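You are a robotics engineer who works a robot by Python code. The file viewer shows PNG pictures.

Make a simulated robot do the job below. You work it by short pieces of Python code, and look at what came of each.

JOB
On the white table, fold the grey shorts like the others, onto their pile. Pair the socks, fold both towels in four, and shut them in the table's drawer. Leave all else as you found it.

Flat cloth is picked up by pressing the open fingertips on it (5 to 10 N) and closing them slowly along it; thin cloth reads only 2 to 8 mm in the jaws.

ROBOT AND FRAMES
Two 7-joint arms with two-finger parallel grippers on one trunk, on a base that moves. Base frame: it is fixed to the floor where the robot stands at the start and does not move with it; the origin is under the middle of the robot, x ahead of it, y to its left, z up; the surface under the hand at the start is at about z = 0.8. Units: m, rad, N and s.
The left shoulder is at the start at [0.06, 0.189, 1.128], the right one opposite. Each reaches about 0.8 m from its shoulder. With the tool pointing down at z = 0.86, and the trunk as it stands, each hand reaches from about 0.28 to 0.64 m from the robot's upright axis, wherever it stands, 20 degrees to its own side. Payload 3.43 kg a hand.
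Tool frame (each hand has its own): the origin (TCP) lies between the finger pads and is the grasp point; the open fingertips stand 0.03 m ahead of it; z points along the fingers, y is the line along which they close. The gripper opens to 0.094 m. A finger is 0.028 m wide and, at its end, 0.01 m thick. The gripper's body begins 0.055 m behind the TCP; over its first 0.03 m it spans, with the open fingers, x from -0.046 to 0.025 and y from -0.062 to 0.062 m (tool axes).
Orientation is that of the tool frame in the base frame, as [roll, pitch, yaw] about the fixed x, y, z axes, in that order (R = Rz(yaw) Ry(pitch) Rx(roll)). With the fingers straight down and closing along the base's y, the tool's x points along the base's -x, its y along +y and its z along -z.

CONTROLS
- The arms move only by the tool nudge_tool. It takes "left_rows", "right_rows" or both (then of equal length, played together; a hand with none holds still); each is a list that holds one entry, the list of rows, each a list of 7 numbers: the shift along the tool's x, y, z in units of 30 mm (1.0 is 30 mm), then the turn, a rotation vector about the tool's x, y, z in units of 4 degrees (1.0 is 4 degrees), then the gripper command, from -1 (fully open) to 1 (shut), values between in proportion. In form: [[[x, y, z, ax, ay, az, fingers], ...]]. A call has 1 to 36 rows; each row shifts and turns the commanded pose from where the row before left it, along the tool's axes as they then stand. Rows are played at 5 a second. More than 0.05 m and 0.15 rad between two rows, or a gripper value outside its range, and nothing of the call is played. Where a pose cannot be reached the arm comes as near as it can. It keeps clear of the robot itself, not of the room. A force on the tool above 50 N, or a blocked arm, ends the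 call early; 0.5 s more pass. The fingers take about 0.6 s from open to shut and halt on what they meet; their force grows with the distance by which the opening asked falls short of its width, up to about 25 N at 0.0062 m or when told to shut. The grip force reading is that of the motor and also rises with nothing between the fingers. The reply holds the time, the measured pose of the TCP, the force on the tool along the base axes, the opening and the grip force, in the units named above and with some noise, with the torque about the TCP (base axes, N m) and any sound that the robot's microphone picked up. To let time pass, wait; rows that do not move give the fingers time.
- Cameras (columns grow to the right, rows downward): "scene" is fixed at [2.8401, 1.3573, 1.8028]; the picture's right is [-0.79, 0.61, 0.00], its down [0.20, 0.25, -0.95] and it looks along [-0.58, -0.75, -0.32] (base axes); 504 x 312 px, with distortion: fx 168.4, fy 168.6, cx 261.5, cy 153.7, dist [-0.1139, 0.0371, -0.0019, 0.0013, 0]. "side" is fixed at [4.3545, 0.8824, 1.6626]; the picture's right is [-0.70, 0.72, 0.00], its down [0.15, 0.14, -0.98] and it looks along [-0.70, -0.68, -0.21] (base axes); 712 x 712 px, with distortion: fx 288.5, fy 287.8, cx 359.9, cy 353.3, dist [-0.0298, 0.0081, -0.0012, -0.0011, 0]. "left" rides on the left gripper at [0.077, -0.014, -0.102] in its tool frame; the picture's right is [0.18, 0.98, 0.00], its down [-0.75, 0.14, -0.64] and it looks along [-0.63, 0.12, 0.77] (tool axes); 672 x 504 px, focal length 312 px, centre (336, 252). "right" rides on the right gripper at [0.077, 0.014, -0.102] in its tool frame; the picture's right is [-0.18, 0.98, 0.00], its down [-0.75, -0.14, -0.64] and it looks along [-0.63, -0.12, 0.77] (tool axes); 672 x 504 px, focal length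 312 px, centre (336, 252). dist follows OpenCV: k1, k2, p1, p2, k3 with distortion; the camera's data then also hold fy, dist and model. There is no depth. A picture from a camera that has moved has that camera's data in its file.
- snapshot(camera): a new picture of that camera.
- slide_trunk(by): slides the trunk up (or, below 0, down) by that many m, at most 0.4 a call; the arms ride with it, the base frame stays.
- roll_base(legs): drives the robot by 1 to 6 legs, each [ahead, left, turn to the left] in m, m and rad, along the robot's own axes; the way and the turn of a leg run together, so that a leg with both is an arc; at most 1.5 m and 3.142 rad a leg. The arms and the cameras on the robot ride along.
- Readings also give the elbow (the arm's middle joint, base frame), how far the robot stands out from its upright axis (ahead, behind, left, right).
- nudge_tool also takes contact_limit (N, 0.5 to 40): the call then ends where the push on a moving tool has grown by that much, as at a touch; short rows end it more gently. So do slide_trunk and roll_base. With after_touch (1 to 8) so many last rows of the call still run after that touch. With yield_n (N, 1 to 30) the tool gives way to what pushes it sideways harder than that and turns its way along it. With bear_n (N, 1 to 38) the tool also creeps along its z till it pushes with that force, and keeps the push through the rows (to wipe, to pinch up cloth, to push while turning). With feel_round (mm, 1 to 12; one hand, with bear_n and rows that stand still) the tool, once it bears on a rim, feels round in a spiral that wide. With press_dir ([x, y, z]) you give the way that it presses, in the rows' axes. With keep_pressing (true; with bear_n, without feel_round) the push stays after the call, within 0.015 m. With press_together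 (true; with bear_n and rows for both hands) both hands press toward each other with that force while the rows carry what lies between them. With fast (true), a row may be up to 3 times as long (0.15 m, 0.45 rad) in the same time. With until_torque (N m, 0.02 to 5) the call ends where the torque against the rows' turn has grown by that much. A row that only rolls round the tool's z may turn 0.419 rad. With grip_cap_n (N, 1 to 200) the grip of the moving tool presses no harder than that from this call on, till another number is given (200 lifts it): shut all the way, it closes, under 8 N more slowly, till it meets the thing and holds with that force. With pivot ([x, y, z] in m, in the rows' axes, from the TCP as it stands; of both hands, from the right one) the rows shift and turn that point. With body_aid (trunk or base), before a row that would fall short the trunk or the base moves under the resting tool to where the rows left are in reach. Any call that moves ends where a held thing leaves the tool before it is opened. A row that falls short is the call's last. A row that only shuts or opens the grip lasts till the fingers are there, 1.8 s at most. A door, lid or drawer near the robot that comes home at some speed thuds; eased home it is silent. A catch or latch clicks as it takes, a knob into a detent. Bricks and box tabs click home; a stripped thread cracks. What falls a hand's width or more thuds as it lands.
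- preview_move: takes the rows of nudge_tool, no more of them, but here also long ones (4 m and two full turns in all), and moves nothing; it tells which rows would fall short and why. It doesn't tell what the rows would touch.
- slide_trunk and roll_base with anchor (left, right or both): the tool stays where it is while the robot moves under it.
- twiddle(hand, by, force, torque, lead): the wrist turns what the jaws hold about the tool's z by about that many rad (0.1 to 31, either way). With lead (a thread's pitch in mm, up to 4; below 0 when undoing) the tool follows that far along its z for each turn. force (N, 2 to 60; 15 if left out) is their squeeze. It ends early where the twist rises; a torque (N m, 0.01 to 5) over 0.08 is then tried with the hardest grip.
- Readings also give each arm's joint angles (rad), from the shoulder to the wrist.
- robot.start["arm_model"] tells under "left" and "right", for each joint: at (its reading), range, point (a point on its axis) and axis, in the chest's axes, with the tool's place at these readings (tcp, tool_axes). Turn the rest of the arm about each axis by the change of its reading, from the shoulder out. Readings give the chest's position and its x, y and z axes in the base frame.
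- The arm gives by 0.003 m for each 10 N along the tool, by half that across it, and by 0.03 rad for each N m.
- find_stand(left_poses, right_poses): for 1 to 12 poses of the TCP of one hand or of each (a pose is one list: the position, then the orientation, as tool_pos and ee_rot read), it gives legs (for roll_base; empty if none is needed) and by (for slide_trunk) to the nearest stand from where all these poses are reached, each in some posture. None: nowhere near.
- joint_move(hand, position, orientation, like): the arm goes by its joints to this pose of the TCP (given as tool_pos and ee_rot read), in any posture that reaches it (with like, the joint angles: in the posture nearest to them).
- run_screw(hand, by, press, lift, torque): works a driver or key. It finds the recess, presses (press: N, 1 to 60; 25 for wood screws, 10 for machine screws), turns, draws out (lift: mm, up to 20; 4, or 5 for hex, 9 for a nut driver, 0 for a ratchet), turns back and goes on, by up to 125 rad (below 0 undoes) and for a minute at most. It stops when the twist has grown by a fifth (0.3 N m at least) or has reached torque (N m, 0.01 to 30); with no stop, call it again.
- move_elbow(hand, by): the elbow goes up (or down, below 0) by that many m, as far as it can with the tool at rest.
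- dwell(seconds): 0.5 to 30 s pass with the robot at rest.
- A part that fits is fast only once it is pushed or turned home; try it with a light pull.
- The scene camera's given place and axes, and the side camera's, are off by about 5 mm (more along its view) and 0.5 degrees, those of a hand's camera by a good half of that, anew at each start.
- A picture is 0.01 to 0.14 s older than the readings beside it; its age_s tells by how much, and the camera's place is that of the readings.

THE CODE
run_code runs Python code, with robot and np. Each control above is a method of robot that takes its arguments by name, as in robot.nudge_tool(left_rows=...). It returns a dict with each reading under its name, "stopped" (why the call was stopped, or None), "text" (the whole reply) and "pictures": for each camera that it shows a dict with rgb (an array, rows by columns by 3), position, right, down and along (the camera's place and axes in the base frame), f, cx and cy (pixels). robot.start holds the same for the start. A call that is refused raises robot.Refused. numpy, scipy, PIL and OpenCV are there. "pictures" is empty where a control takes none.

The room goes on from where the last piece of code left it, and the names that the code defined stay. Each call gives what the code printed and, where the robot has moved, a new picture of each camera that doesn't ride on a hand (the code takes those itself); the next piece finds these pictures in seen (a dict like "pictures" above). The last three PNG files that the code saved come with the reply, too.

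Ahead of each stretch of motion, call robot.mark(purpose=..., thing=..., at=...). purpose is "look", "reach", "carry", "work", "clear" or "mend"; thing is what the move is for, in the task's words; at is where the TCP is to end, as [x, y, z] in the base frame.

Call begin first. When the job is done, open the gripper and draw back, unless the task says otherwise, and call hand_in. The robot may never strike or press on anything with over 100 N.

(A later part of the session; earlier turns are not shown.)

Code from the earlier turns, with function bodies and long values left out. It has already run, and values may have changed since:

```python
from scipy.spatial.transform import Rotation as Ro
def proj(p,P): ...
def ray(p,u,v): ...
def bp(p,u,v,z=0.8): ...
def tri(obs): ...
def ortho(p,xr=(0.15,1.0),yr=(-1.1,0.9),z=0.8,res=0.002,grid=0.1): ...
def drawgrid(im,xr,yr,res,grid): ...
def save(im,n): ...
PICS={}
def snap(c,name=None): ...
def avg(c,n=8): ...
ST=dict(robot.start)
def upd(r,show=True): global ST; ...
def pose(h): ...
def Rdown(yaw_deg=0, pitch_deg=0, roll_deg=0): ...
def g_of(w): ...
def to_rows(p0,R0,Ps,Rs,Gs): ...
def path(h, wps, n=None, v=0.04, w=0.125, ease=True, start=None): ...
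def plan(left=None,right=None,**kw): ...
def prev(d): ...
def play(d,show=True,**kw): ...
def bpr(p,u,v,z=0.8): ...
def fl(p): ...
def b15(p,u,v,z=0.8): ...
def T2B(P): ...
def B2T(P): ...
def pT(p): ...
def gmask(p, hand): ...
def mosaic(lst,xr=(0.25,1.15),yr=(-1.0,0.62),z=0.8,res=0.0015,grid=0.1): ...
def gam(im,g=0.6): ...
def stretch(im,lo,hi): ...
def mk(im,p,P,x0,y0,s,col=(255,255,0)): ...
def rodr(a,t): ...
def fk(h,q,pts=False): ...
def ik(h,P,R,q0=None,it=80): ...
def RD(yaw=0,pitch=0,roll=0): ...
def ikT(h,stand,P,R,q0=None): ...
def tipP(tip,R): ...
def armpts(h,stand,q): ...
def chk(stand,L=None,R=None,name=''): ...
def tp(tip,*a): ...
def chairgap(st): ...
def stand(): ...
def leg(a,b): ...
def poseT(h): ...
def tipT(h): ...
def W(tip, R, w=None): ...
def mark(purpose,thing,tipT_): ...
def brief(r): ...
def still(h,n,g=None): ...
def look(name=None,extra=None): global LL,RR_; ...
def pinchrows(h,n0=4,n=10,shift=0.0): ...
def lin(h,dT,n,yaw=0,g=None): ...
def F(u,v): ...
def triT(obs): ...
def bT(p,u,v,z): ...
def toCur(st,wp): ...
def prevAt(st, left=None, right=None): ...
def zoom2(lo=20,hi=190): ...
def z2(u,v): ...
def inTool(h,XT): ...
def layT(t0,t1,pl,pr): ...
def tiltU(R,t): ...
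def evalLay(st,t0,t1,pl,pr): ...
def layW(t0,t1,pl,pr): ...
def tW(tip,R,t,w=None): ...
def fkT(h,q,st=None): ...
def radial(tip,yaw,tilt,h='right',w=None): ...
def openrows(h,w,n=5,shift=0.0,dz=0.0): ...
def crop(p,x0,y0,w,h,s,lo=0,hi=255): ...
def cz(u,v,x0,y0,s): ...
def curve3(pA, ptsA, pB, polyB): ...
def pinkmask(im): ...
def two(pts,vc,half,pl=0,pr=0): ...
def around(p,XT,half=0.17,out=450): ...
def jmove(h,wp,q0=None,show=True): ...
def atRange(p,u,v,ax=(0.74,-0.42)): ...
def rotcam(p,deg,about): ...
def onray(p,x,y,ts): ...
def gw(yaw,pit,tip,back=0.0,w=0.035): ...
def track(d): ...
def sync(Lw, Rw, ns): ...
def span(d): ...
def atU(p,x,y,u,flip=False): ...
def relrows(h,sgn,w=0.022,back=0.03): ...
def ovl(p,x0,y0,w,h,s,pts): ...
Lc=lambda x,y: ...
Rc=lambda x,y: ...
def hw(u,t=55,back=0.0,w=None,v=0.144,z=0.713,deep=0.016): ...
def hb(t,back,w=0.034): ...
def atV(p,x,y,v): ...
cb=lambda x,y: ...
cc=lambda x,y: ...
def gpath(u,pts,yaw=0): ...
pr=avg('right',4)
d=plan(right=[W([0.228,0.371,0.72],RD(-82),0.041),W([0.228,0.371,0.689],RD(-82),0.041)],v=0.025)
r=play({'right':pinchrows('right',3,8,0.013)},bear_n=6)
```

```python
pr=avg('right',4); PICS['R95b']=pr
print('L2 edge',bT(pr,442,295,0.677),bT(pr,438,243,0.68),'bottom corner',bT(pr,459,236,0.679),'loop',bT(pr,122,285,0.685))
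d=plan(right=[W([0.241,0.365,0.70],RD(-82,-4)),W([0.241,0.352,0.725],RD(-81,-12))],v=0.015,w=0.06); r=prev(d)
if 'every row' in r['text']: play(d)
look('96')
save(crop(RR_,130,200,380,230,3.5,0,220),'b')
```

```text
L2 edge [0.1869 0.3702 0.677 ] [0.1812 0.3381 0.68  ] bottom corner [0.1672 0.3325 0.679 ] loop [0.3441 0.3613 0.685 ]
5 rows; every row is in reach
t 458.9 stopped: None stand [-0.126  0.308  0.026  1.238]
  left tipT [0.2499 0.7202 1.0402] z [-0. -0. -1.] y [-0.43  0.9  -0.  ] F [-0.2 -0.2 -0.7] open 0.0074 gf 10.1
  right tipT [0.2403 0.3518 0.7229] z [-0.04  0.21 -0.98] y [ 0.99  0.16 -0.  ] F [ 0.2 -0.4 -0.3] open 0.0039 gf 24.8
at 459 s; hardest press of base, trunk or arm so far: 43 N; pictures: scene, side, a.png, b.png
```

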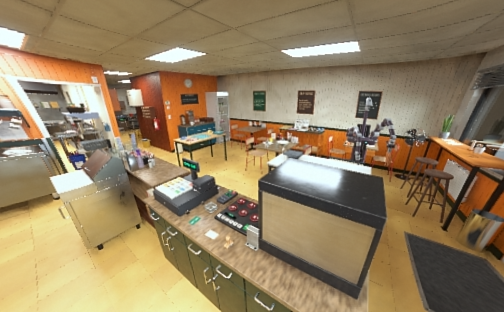

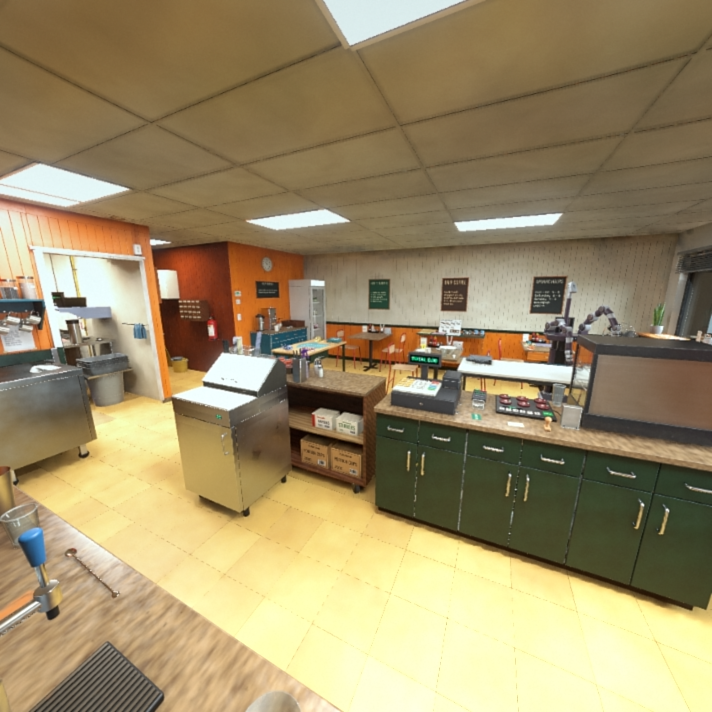

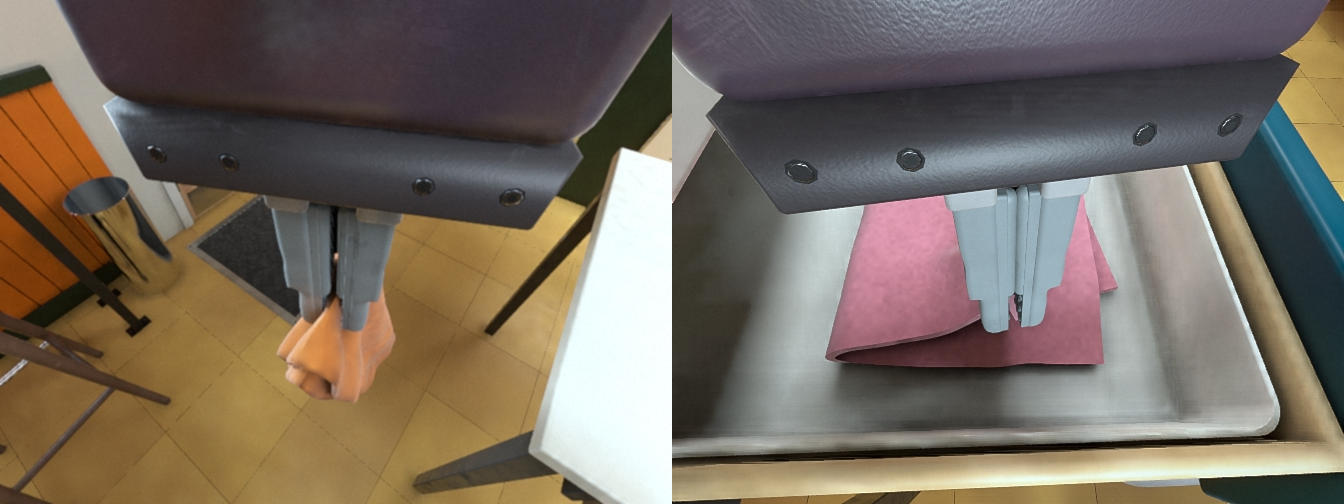

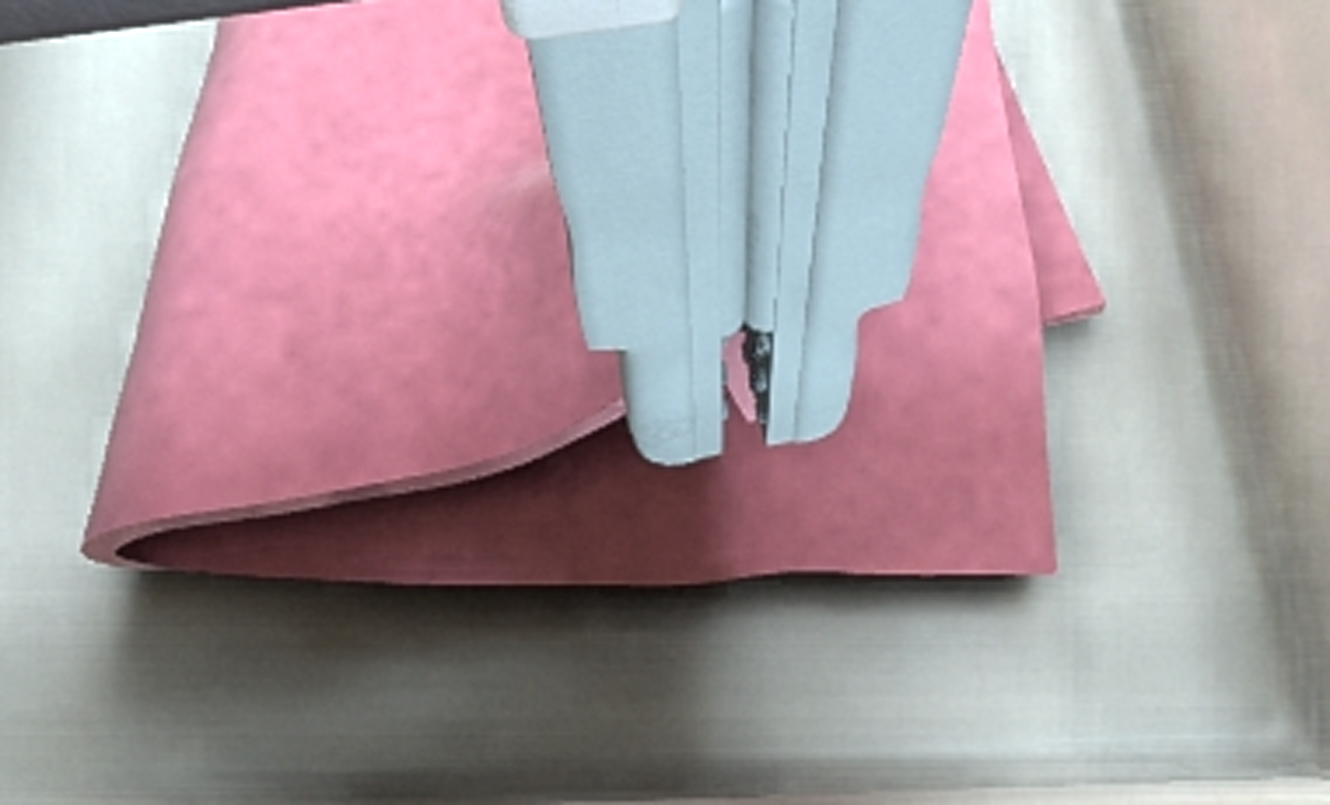

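```python
d=plan(right=[tW([0.236,0.360,0.703],RD(-82,-5),-5),tW([0.233,0.366,0.685],RD(-82,0),-10)],v=0.012,w=0.06); r=prev(d)
if 'every row' in r['text']:
    play(d,False); look('97a')
    play({'right':openrows('right',0.036,5,-0.016)})
look('97')
save(np.vstack([crop(PICS['R97a'],130,200,380,150,3.5,0,220),crop(RR_,130,200,380,150,3.5,0,220)]),'b')
```

```text
6 rows; every row is in reach
t 461.8 stopped: None stand [-0.126  0.308  0.026  1.238]
  left tipT [0.2498 0.7203 1.0402] z [-0. -0. -1.] y [-0.43  0.9  -0.  ] F [-0.3 -0.2 -0.6] open 0.0074 gf 9.4
  right tipT [0.2179 0.364  0.6878] z [-0.17 -0.   -0.99] y [ 0.98  0.13 -0.17] F [ 0.8 -0.6  1.2] open 0.0357 gf 0.2
at 462 s; hardest press of base, trunk or arm so far: 43 N; pictures: scene, side, a.png, b.png
```

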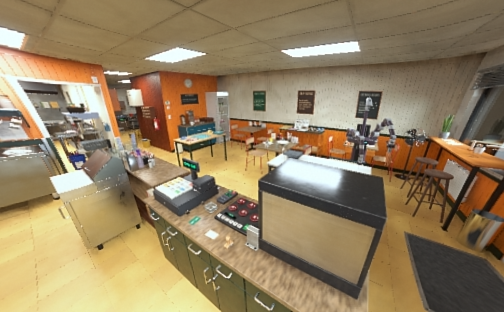

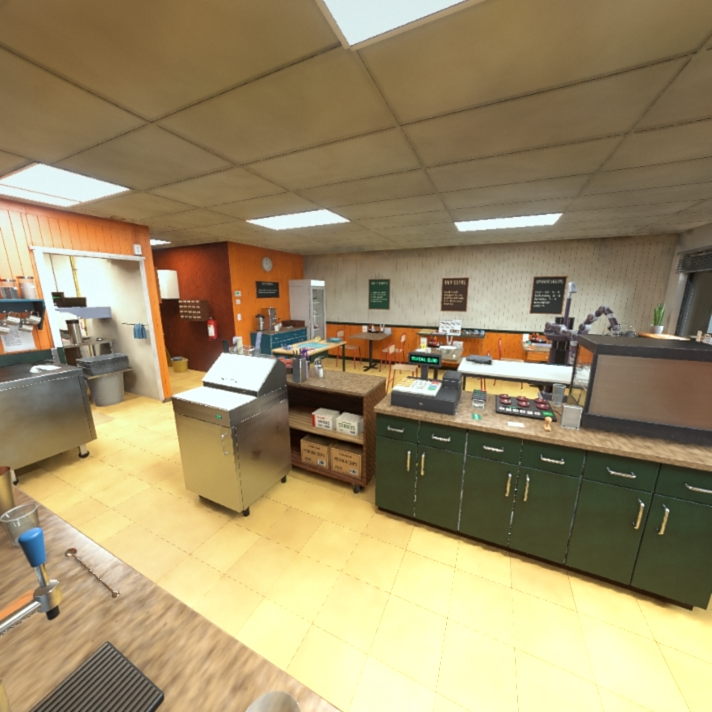

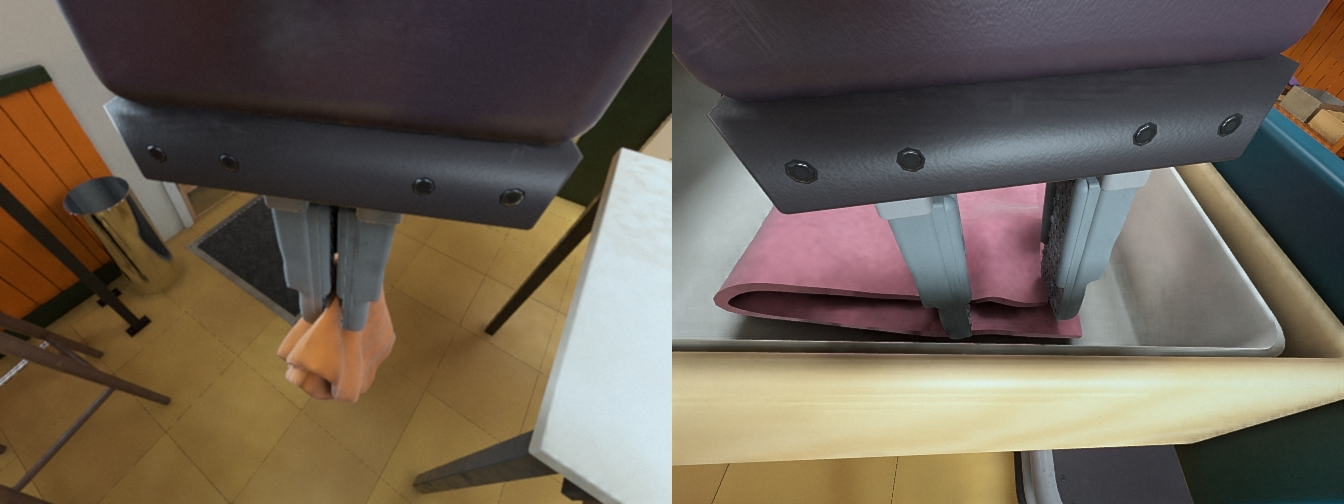

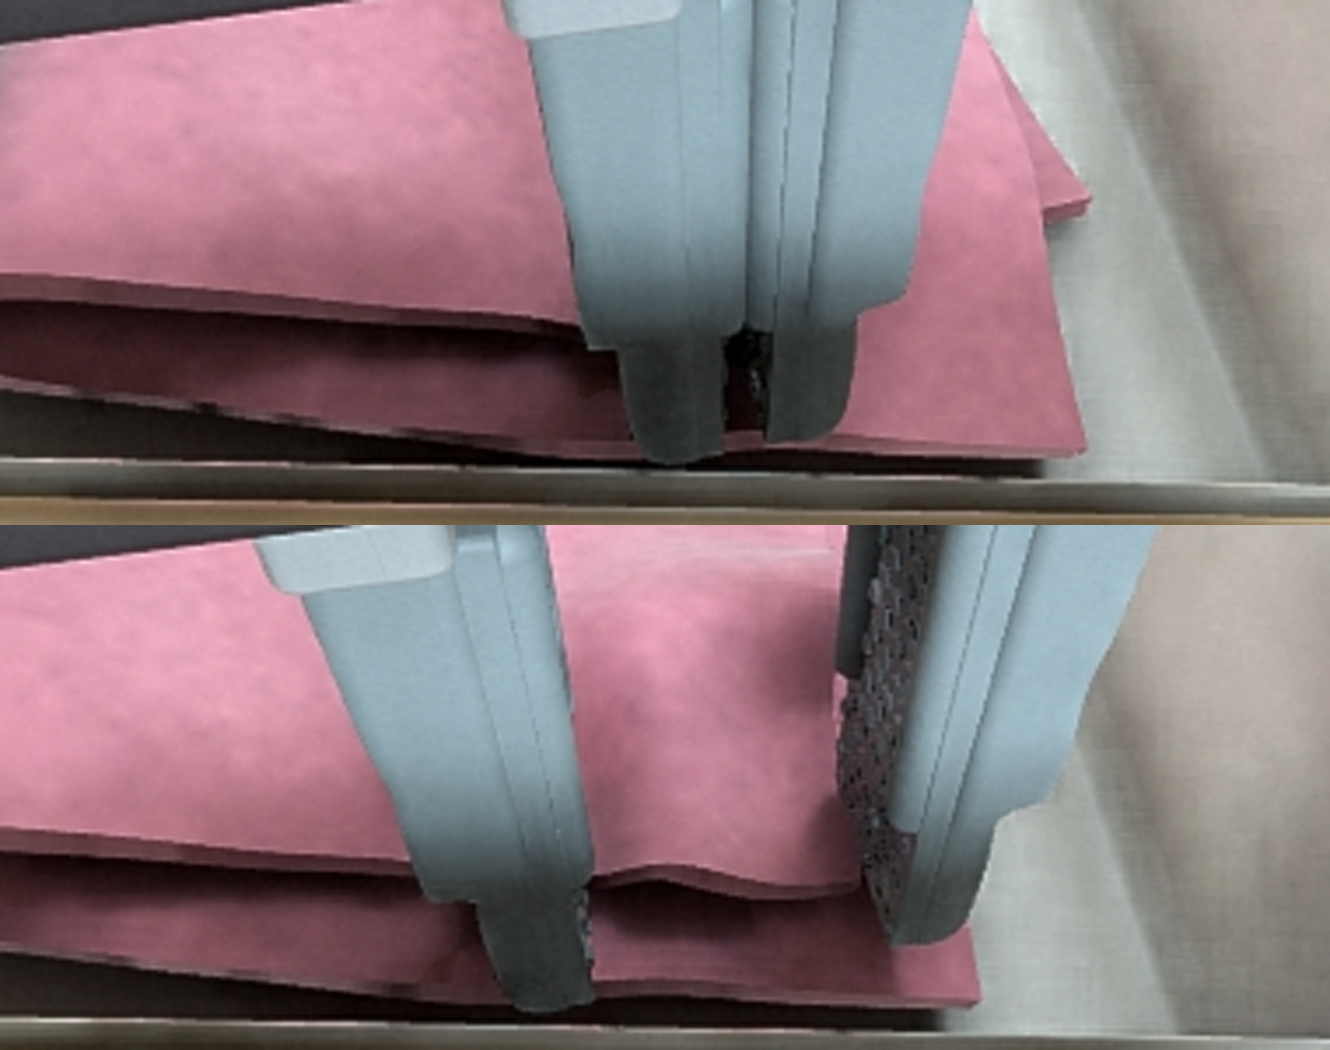

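```python
mark('clear','pink towel',[0.23,0.29,0.84])
d=plan(right=[tW([0.219,0.362,0.73],RD(-75,0),-8,0.045),W([0.225,0.31,0.83],RD(-30,0),0.075)],v=0.03,w=0.12); r=prev(d)
if 'every row' in r['text']: play(d)
print(ST['right_joint angles'])
look('98')
pr=avg('right',6); PICS['R98b']=pr
save(ortho(pT(pr),(0.12,0.40),(0.10,0.44),0.681,0.00025,0.05),'b')
```

```text
10 rows; every row is in reach
t 464.4 stopped: None stand [-0.126  0.308  0.026  1.238]
  left tipT [0.2499 0.7202 1.0403] z [-0. -0. -1.] y [-0.43  0.9  -0.  ] F [-0.4 -0.5 -0.5] open 0.0074 gf 9.3
  right tipT [0.2254 0.3092 0.8299] z [-0.    0.01 -1.  ] y [0.49 0.87 0.  ] F [ 0.2 -0.6  0. ] open 0.0757 gf 0.0
[-0.574, 1.08, 0.147, 1.869, 0.131, 0.044, 0.958]
at 464 s; hardest press of base, trunk or arm so far: 43 N; pictures: scene, side, a.png, b.png
```

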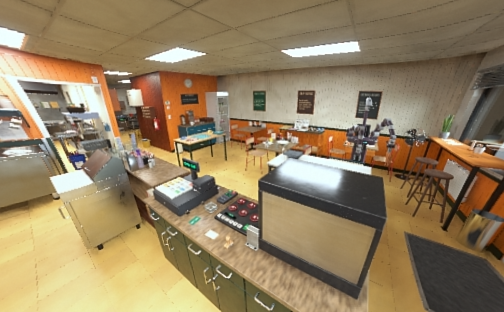

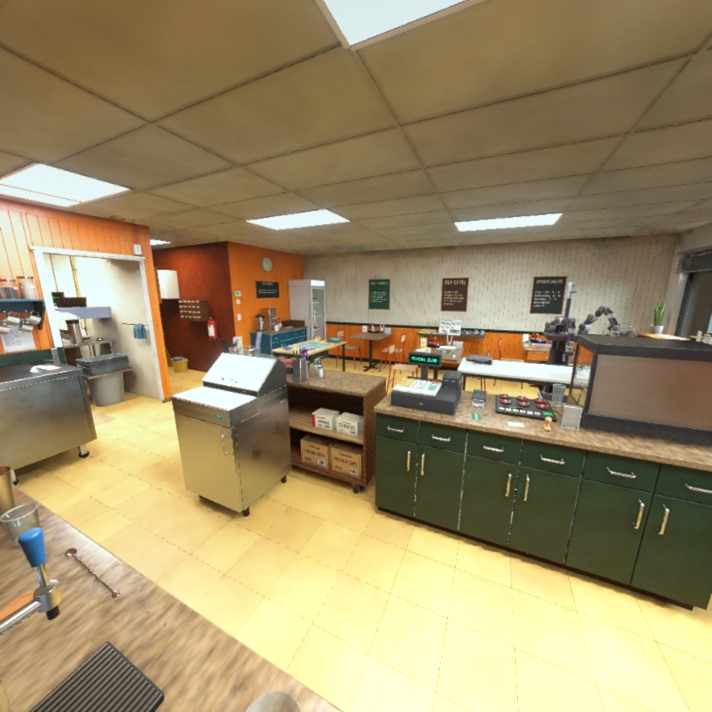

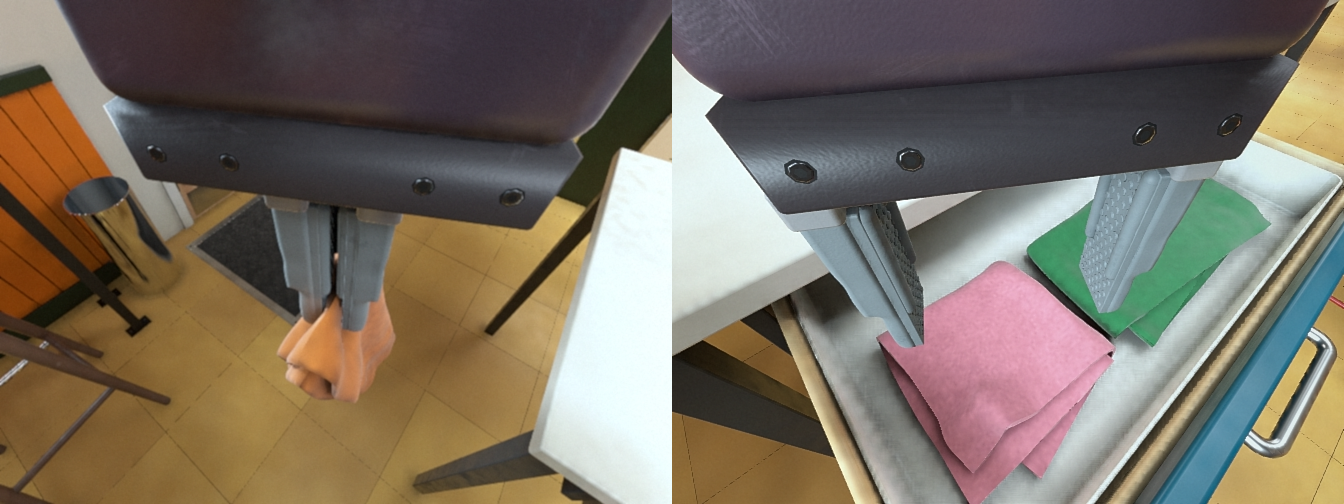

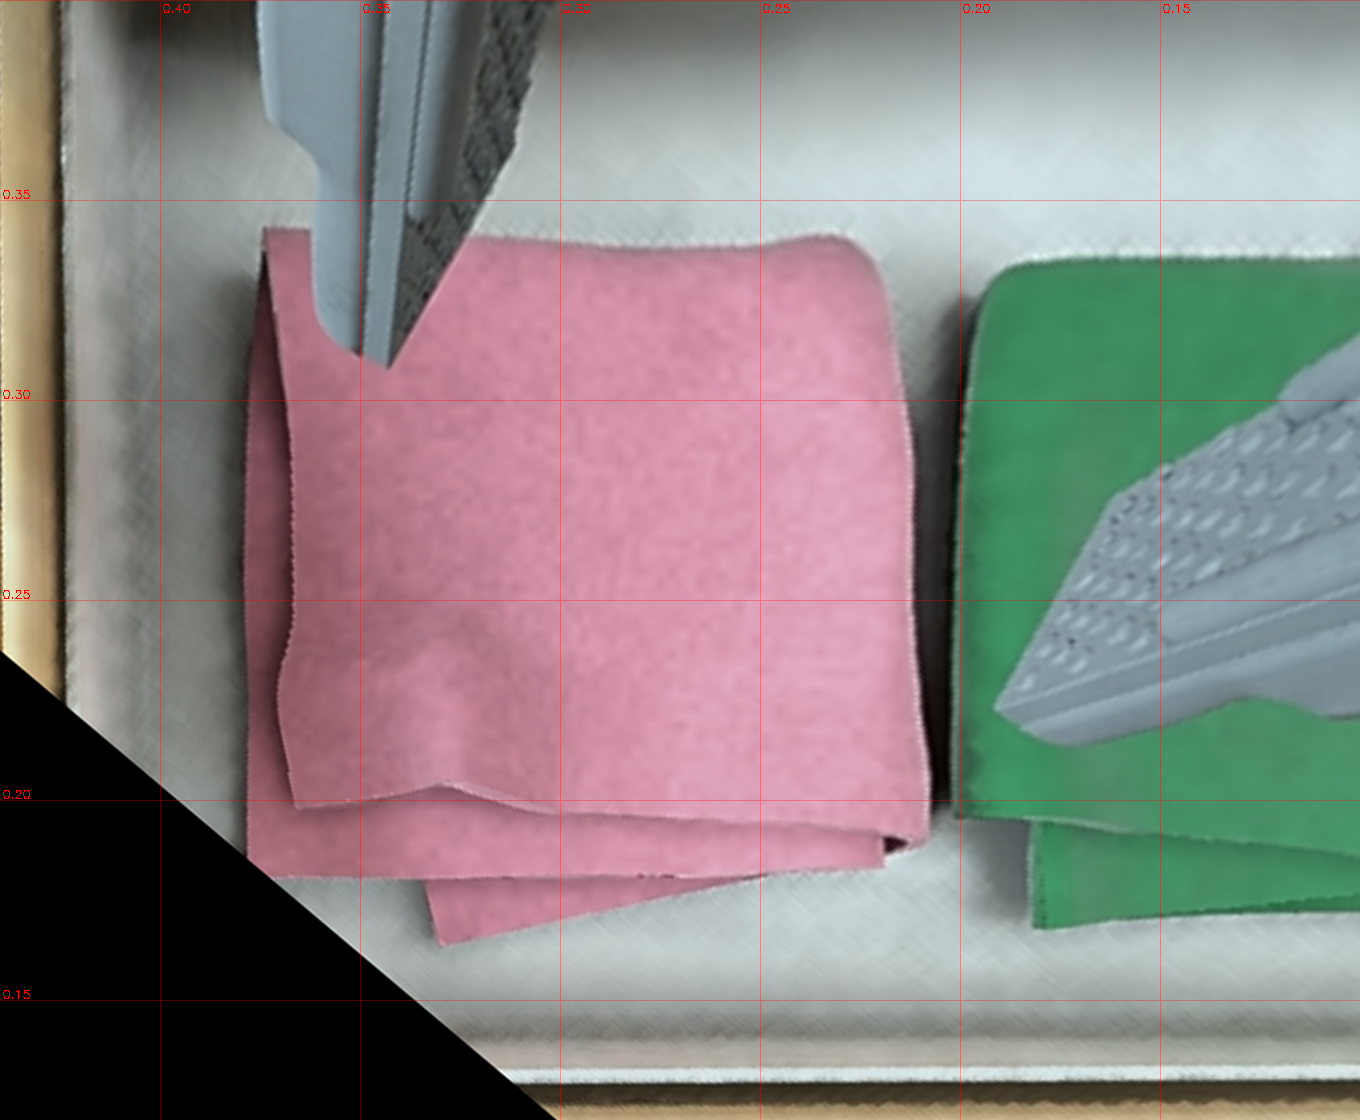

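```python
def sw(u,v,z,ro,yaw=-15,pit=-10,w=None): return W([u,v,z],Ro.from_euler('x',ro,degrees=True)*RD(yaw,pit),w)
SP=[(-0.075,0.92,0),(-0.06,0.87,-5),(0.02,0.80,-20),(0.09,0.74,-33),(0.125,0.708,-40)]
st=(-0.23,-0.04,0,1.238)
prevAt(st,[sw(0.25,*p) for p in SP],None)
prevAt(st,[hw(0.073,50,0.06),hw(0.073,50),hw(0.2,50),hw(0.326,50)],None)
prevAt(st,None,[W([0.17,-0.36,0.93],RD(70,15))])
print(chairgap(st))
```

```text
(-0.23, -0.04, 0, 1.238) left hand would fall short: row 1, 2, 5 (row 1: the arm would meet the other arm; short by 0.088 m and 0.14 rad; another posture of the arm reaches the last pose; )
(-0.23, -0.04, 0, 1.238) left hand would fall short: row 1, 2, 3, 4 (row 1: joint 3, 5 at its end (1 is at the shoulder); short by 0.215 m and 1.134 rad; another posture of the arm reaches the last pose; )
(-0.23, -0.04, 0, 1.238) every row is in reach
[ 0.346 -0.575]
at 464 s; hardest press of base, trunk or arm so far: 43 N; pictures: scene, side
```

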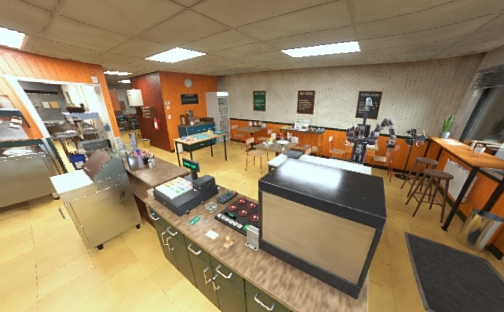

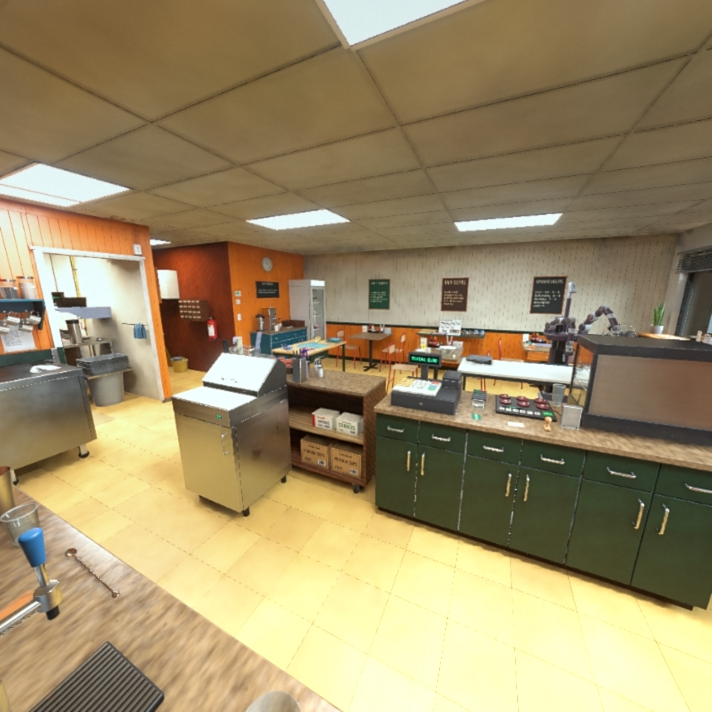

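```python
for st in((-0.19,-0.04,0,1.238),(-0.19,-0.02,0,1.238)):
  for pit in(-8,0):
    Lw=[sw(0.2,0.2,1.0,0,0,0)]+[sw(0.25,*p,pit=pit) for p in SP]
    Rw=[W([0.17,-0.36,0.93],RD(70,15))]*len(Lw)
    prevAt(st,Lw,Rw)
```

```text
(-0.19, -0.04, 0, 1.238) every row is in reach
(-0.19, -0.04, 0, 1.238) every row is in reach
(-0.19, -0.02, 0, 1.238) every row is in reach
(-0.19, -0.02, 0, 1.238) every row is in reach
at 464 s; hardest press of base, trunk or arm so far: 43 N; pictures: scene, side
```

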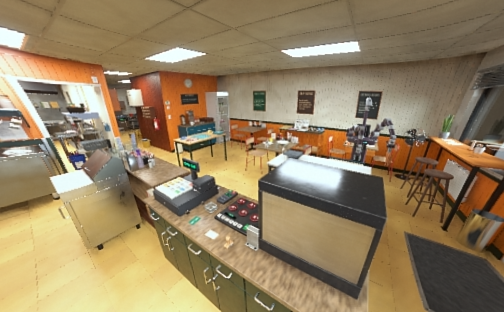

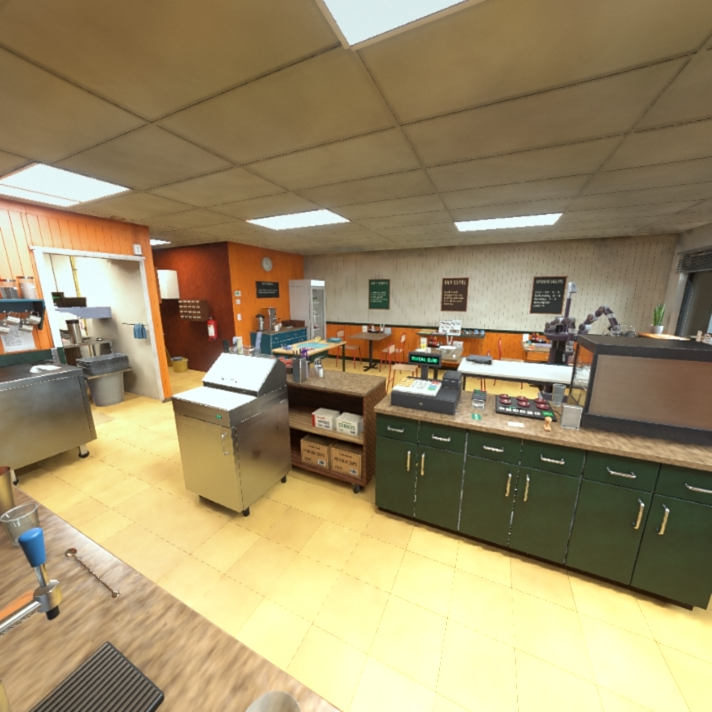

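```python
mark('carry','socks',[0.25,0.125,0.71])
upd(robot.roll_base(legs=[leg(stand(),(-0.19,-0.03,0))]))
opt=None
for Rw in ([W([0.19,-0.17,0.87],RD(10,0),0.07),W([0.19,-0.33,0.90],RD(50,8),0.07),W([0.18,-0.37,0.90],RD(75,22),0.07)],
           [W([0.22,-0.17,0.87],RD(10,-3),0.07),W([0.24,-0.33,0.90],RD(50,0),0.07),W([0.23,-0.37,0.90],RD(80,18),0.07)]):
    Lw=[sw(0.21,0.25,1.02,0,10,0),sw(0.235,0.05,0.97,0,-5,-5),sw(0.243,-0.075,0.92,0,-15,-8)]
    d=sync(Lw,Rw,[8,10,8]); print(span(d).round(2)); r=prev(d)
    if 'every row' in r['text']: opt=d;break
if opt:
    play(opt); print(ST['left_joint angles'],ST['right_joint angles']); look('99')
```

```text
t 467.1 stopped: None stand [-0.19  -0.031  0.511  1.238]
  left tipT [0.1822 0.3851 1.0409] z [-0. -0. -1.] y [-0.43  0.9  -0.  ] F [ 0.3 -0.2 -0.5] open 0.0074 gf 9.8
  right tipT [ 0.161  -0.0258  0.83  ] z [-0.    0.01 -1.  ] y [0.49 0.87 0.  ] F [ 0.2 -0.6 -0.2] open 0.0757 gf 0.1
[0.46 0.46 0.46 0.46 0.46 0.45 0.45 0.45 0.44 0.44 0.44 0.43 0.43 0.42
 0.42 0.41 0.4  0.39 0.38 0.37 0.36 0.35 0.34 0.33 0.32 0.31 0.3 ]
27 rows; every row is in reach
t 473.9 stopped: None stand [-0.19  -0.033  0.519  1.236]
  left tipT [ 0.2434 -0.0735  0.9196] z [-0.13  0.04 -0.99] y [0.26 0.97 0.  ] F [ 0.3  0.2 -0.5] open 0.0073 gf 9.6
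  right tipT [ 0.1806 -0.3689  0.9002] z [ 0.1   0.36 -0.93] y [-0.97  0.26  0.  ] F [-0.1 -0.5 -0.2] open 0.0697 gf 0.0
[-0.541, 1.068, -0.012, 1.508, 0.051, 0.71, 0.23] [0.691, 0.4, 1.168, 1.127, 0.564, 0.689, -2.473]
at 474 s; hardest press of base, trunk or arm so far: 43 N; pictures: scene, side, a.png
```

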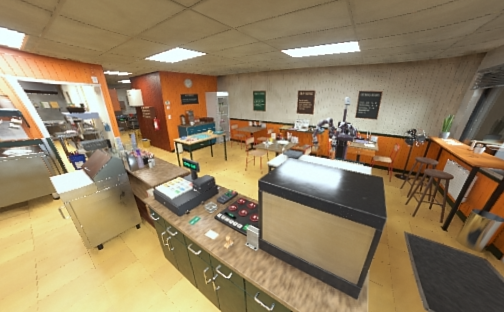

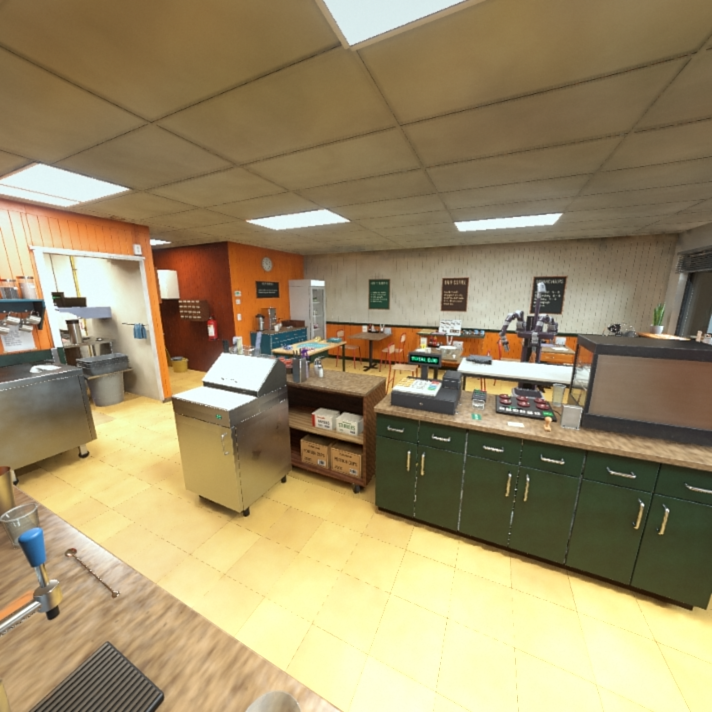

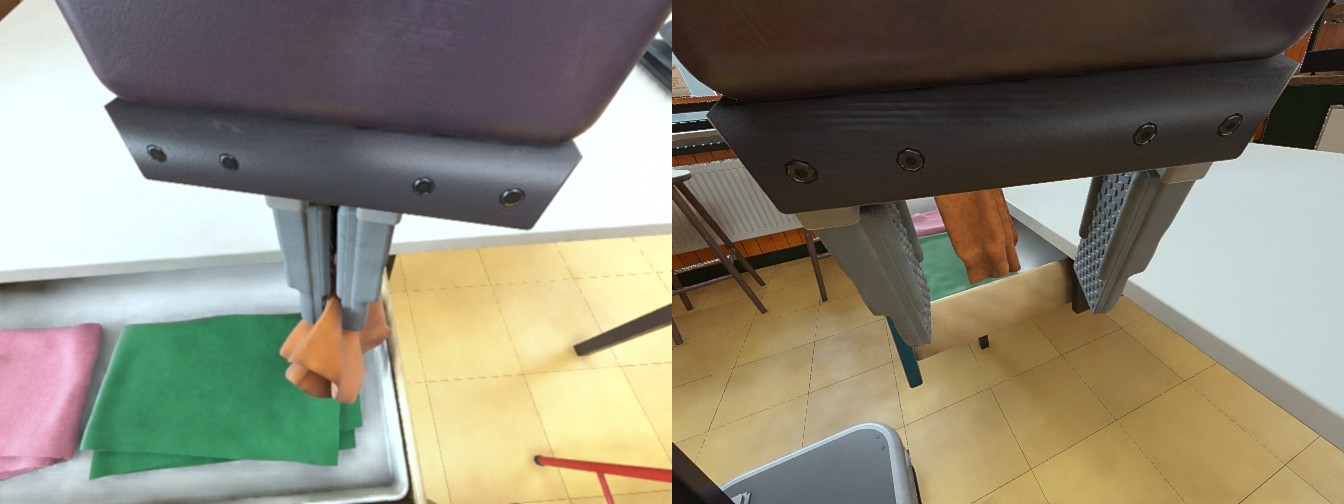

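```python
pr=avg('right',4); pl=avg('left',4)
save(np.hstack([crop(pr,240,180,130,120,6,0,200),crop(pl,270,285,130,120,6)]),'b')
for q in((300,283),(320,277),(345,270)): print(atV(pr,*q,-0.085))
save(ortho(pT(pl),(0.12,0.40),(-0.14,0.30),0.686,0.00033,0.05),'c')
```

```text
[ 0.238 -0.085  0.722]
[ 0.272 -0.085  0.722]
[ 0.316 -0.085  0.72 ]
at 475 s; hardest press of base, trunk or arm so far: 43 N; pictures: b.png, c.png
```

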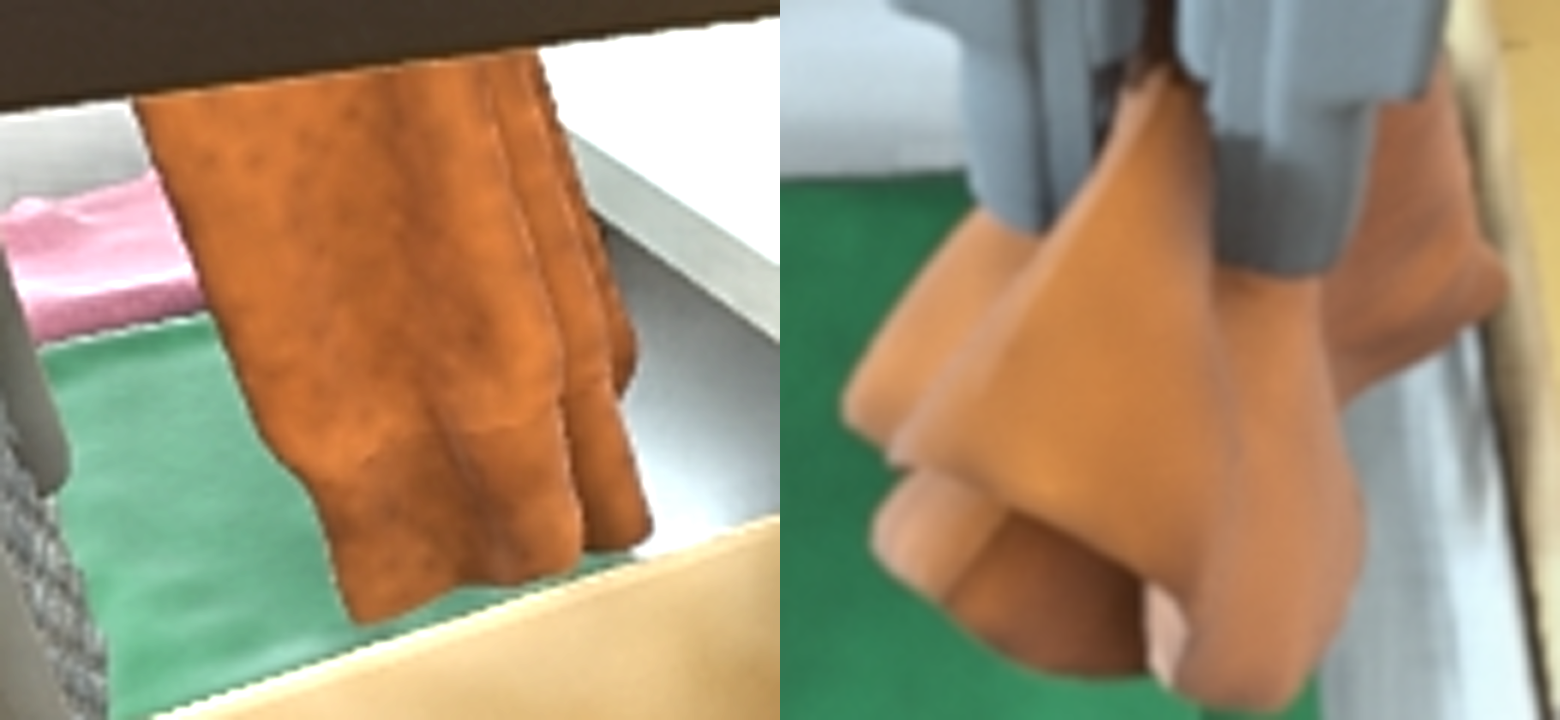

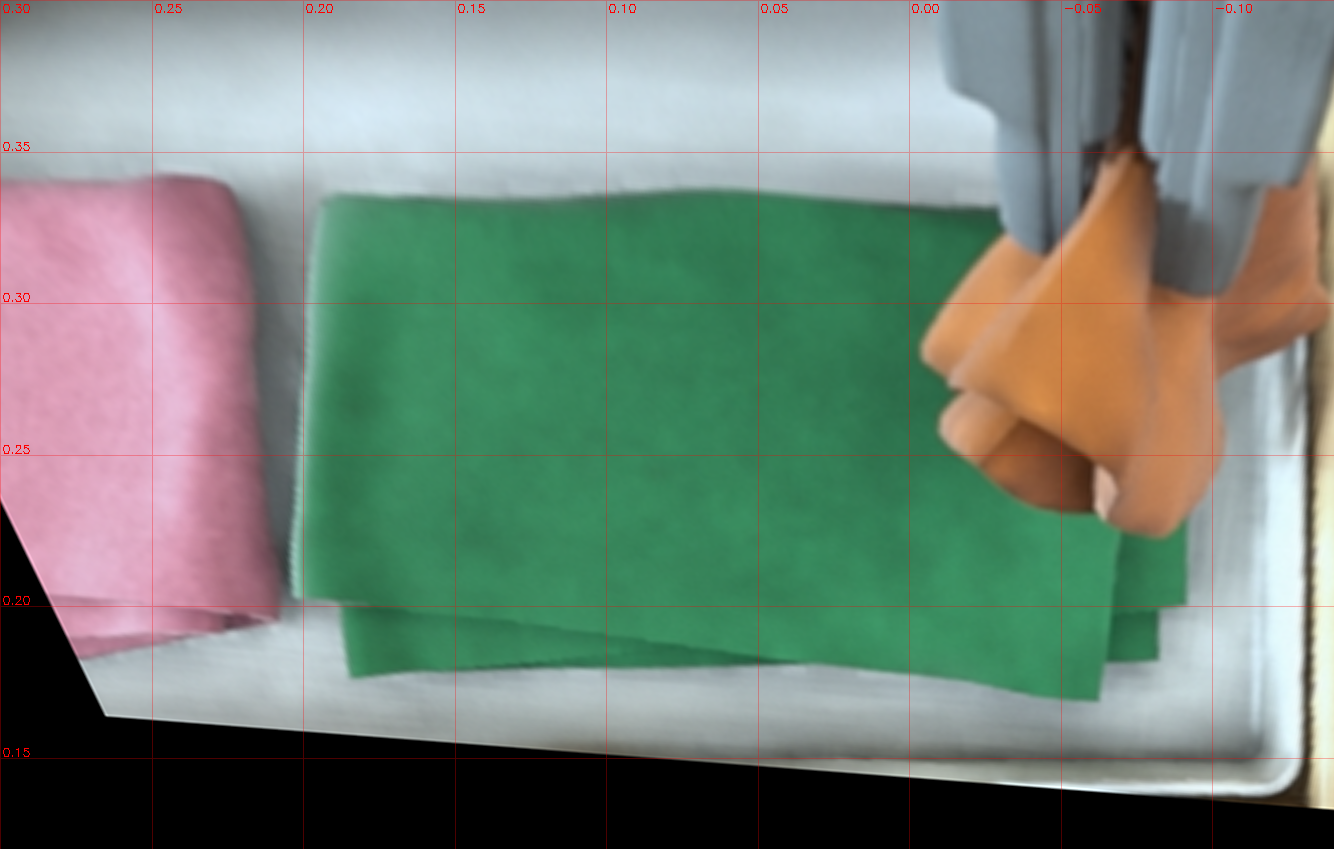

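```python
SP=[(-0.05,0.893,-4),(0.012,0.838,-15),(0.082,0.77,-28),(0.13,0.727,-37),(0.148,0.711,-40)]
d=plan(left=[sw(0.238,*p,pit=-8) for p in SP],v=0.018,w=0.08); r=prev(d)
if 'every row' in r['text']:
    play(d); look('100')
    save(np.hstack([crop(LL,250,230,330,270,2.5,0,255),crop(RR_,210,170,200,135,5,0,200)]),'b')
```

```text
19 rows; every row is in reach
t 479.4 stopped: None stand [-0.19  -0.032  0.524  1.236]
  left tipT [0.2378 0.1474 0.7108] z [-0.13 -0.61 -0.78] y [ 0.26  0.74 -0.62] F [-0.2 -0.3  0.2] open 0.0072 gf 8.8
  right tipT [ 0.1806 -0.3684  0.9004] z [ 0.1   0.36 -0.93] y [-0.97  0.26  0.  ] F [-0.2 -0.5 -0.3] open 0.0697 gf 0.1
at 479 s; hardest press of base, trunk or arm so far: 43 N; pictures: scene, side, a.png, b.png
```

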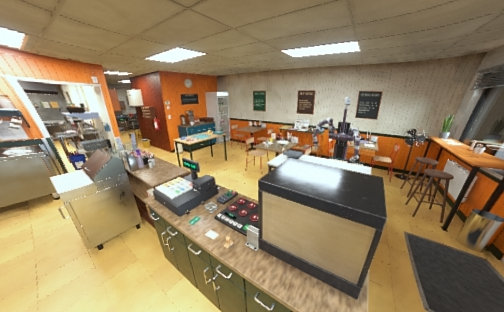

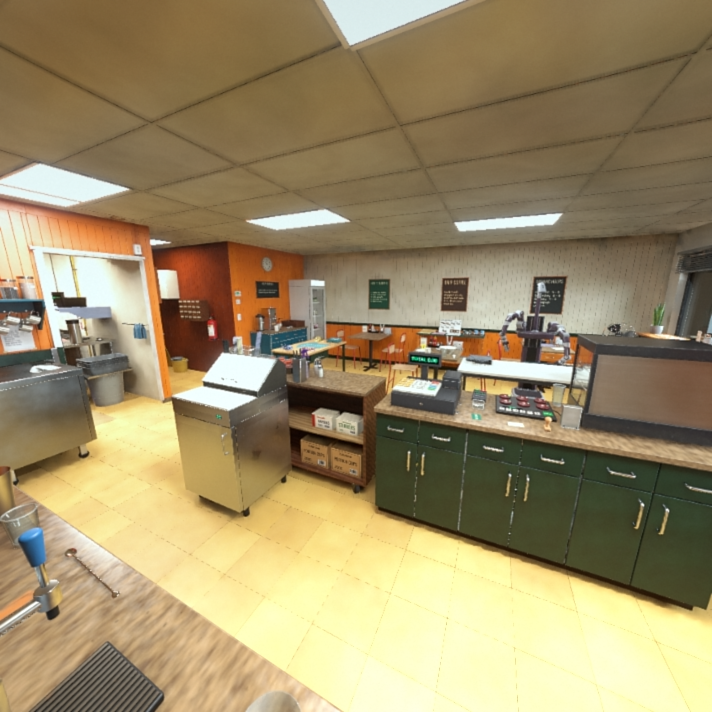

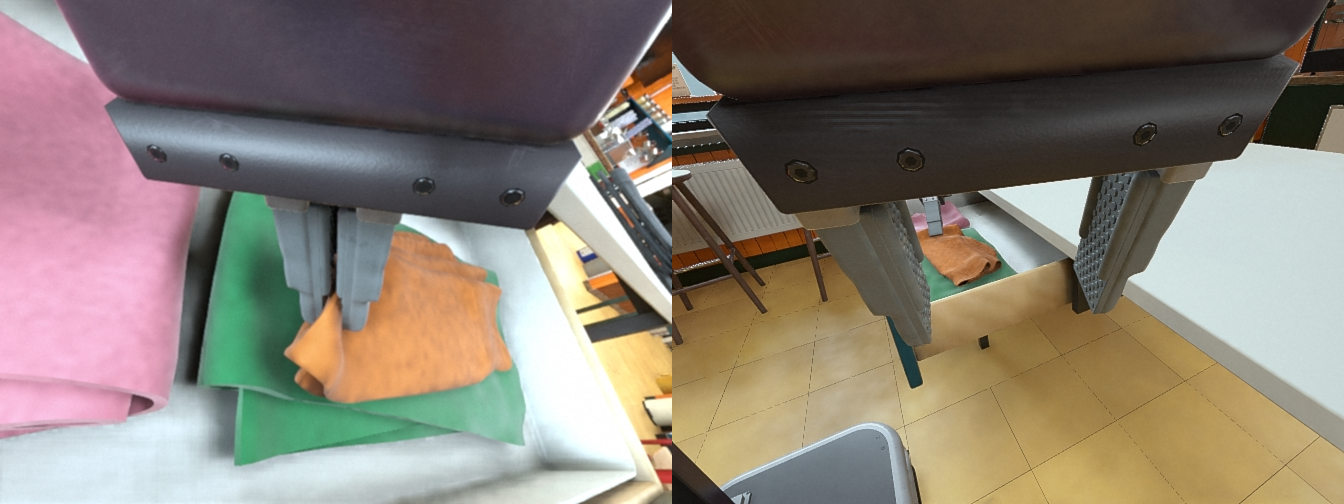

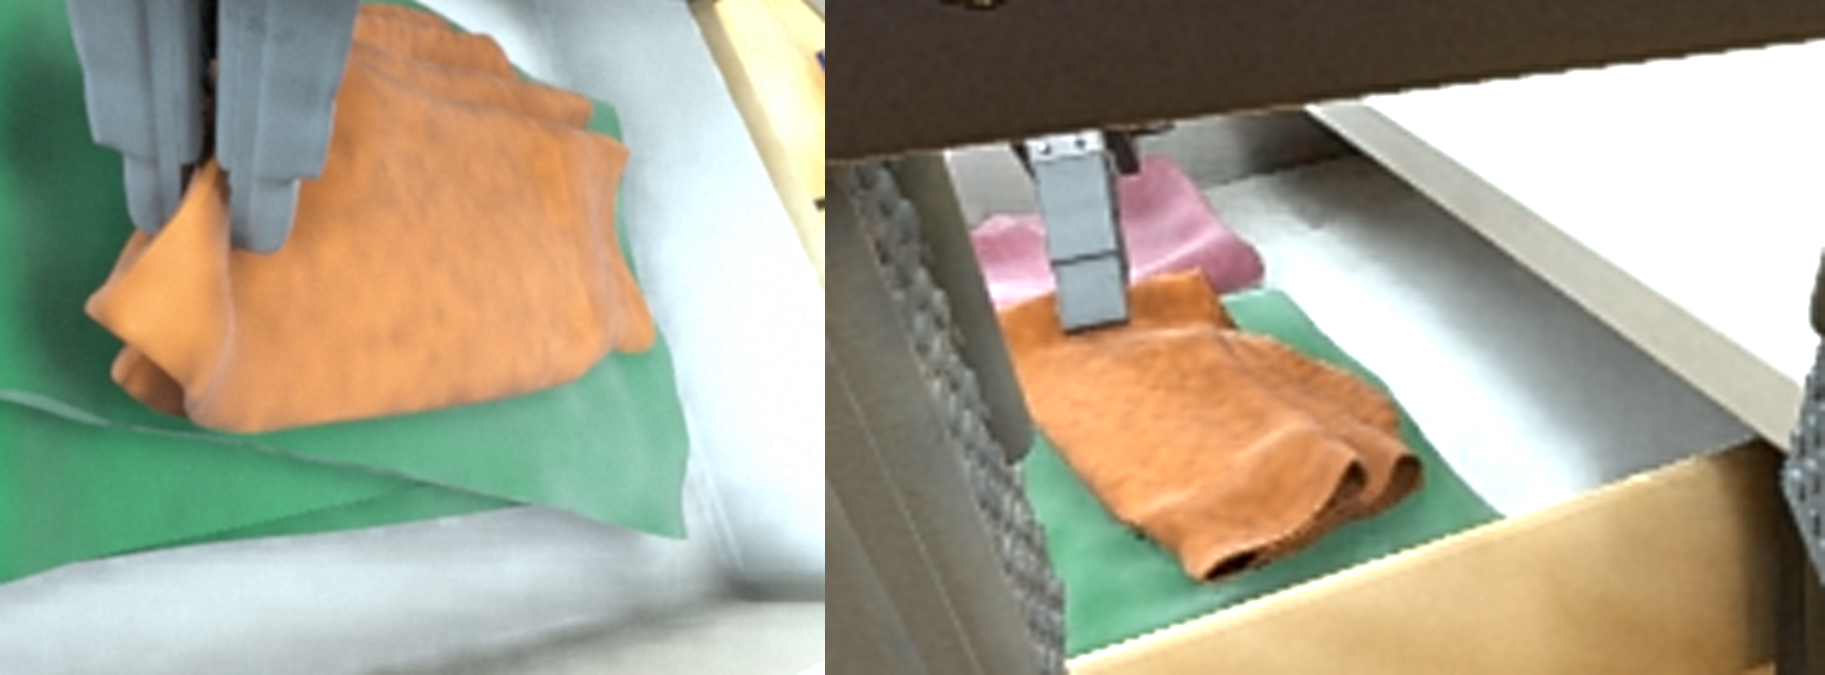

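```python
mark('clear','socks',[0.22,0.14,0.90])
rows=openrows('left',0.03,4,-0.010)+[[0,0,-0.55,0,0,0,g_of(0.03)]]*2
r=prev({'left':rows})
play({'left':rows},False)
d=plan(left=[sw(0.24,0.165,0.79,-26,-10,-4,0.05),W([0.215,0.14,0.90],RD(-5,0),0.07)],v=0.035,w=0.11); r=prev(d)
if 'every row' in r['text']: play(d)
print(ST['left_joint angles'])
look('101')
pl=avg('left',6); PICS['L101a']=pl
save(ortho(pT(pl),(0.12,0.42),(-0.14,0.42),0.69,0.0004,0.05),'b')
```

```text
7 rows; every row is in reach
8 rows; every row is in reach
t 484.3 stopped: None stand [-0.19  -0.032  0.519  1.236]
  left tipT [0.2145 0.1407 0.9006] z [ 0.01 -0.01 -1.  ] y [ 0.09  1.   -0.01] F [0.6 0.1 0.2] open 0.0712 gf 0.1
  right tipT [ 0.1804 -0.369   0.9002] z [ 0.1   0.36 -0.93] y [-0.97  0.26  0.  ] F [ 0.  -0.5 -0.3] open 0.0697 gf 0.0
[-0.052, 0.867, 0.108, 2.021, 0.051, 0.136, -0.093]
at 484 s; hardest press of base, trunk or arm so far: 43 N; pictures: scene, side, a.png, b.png
```

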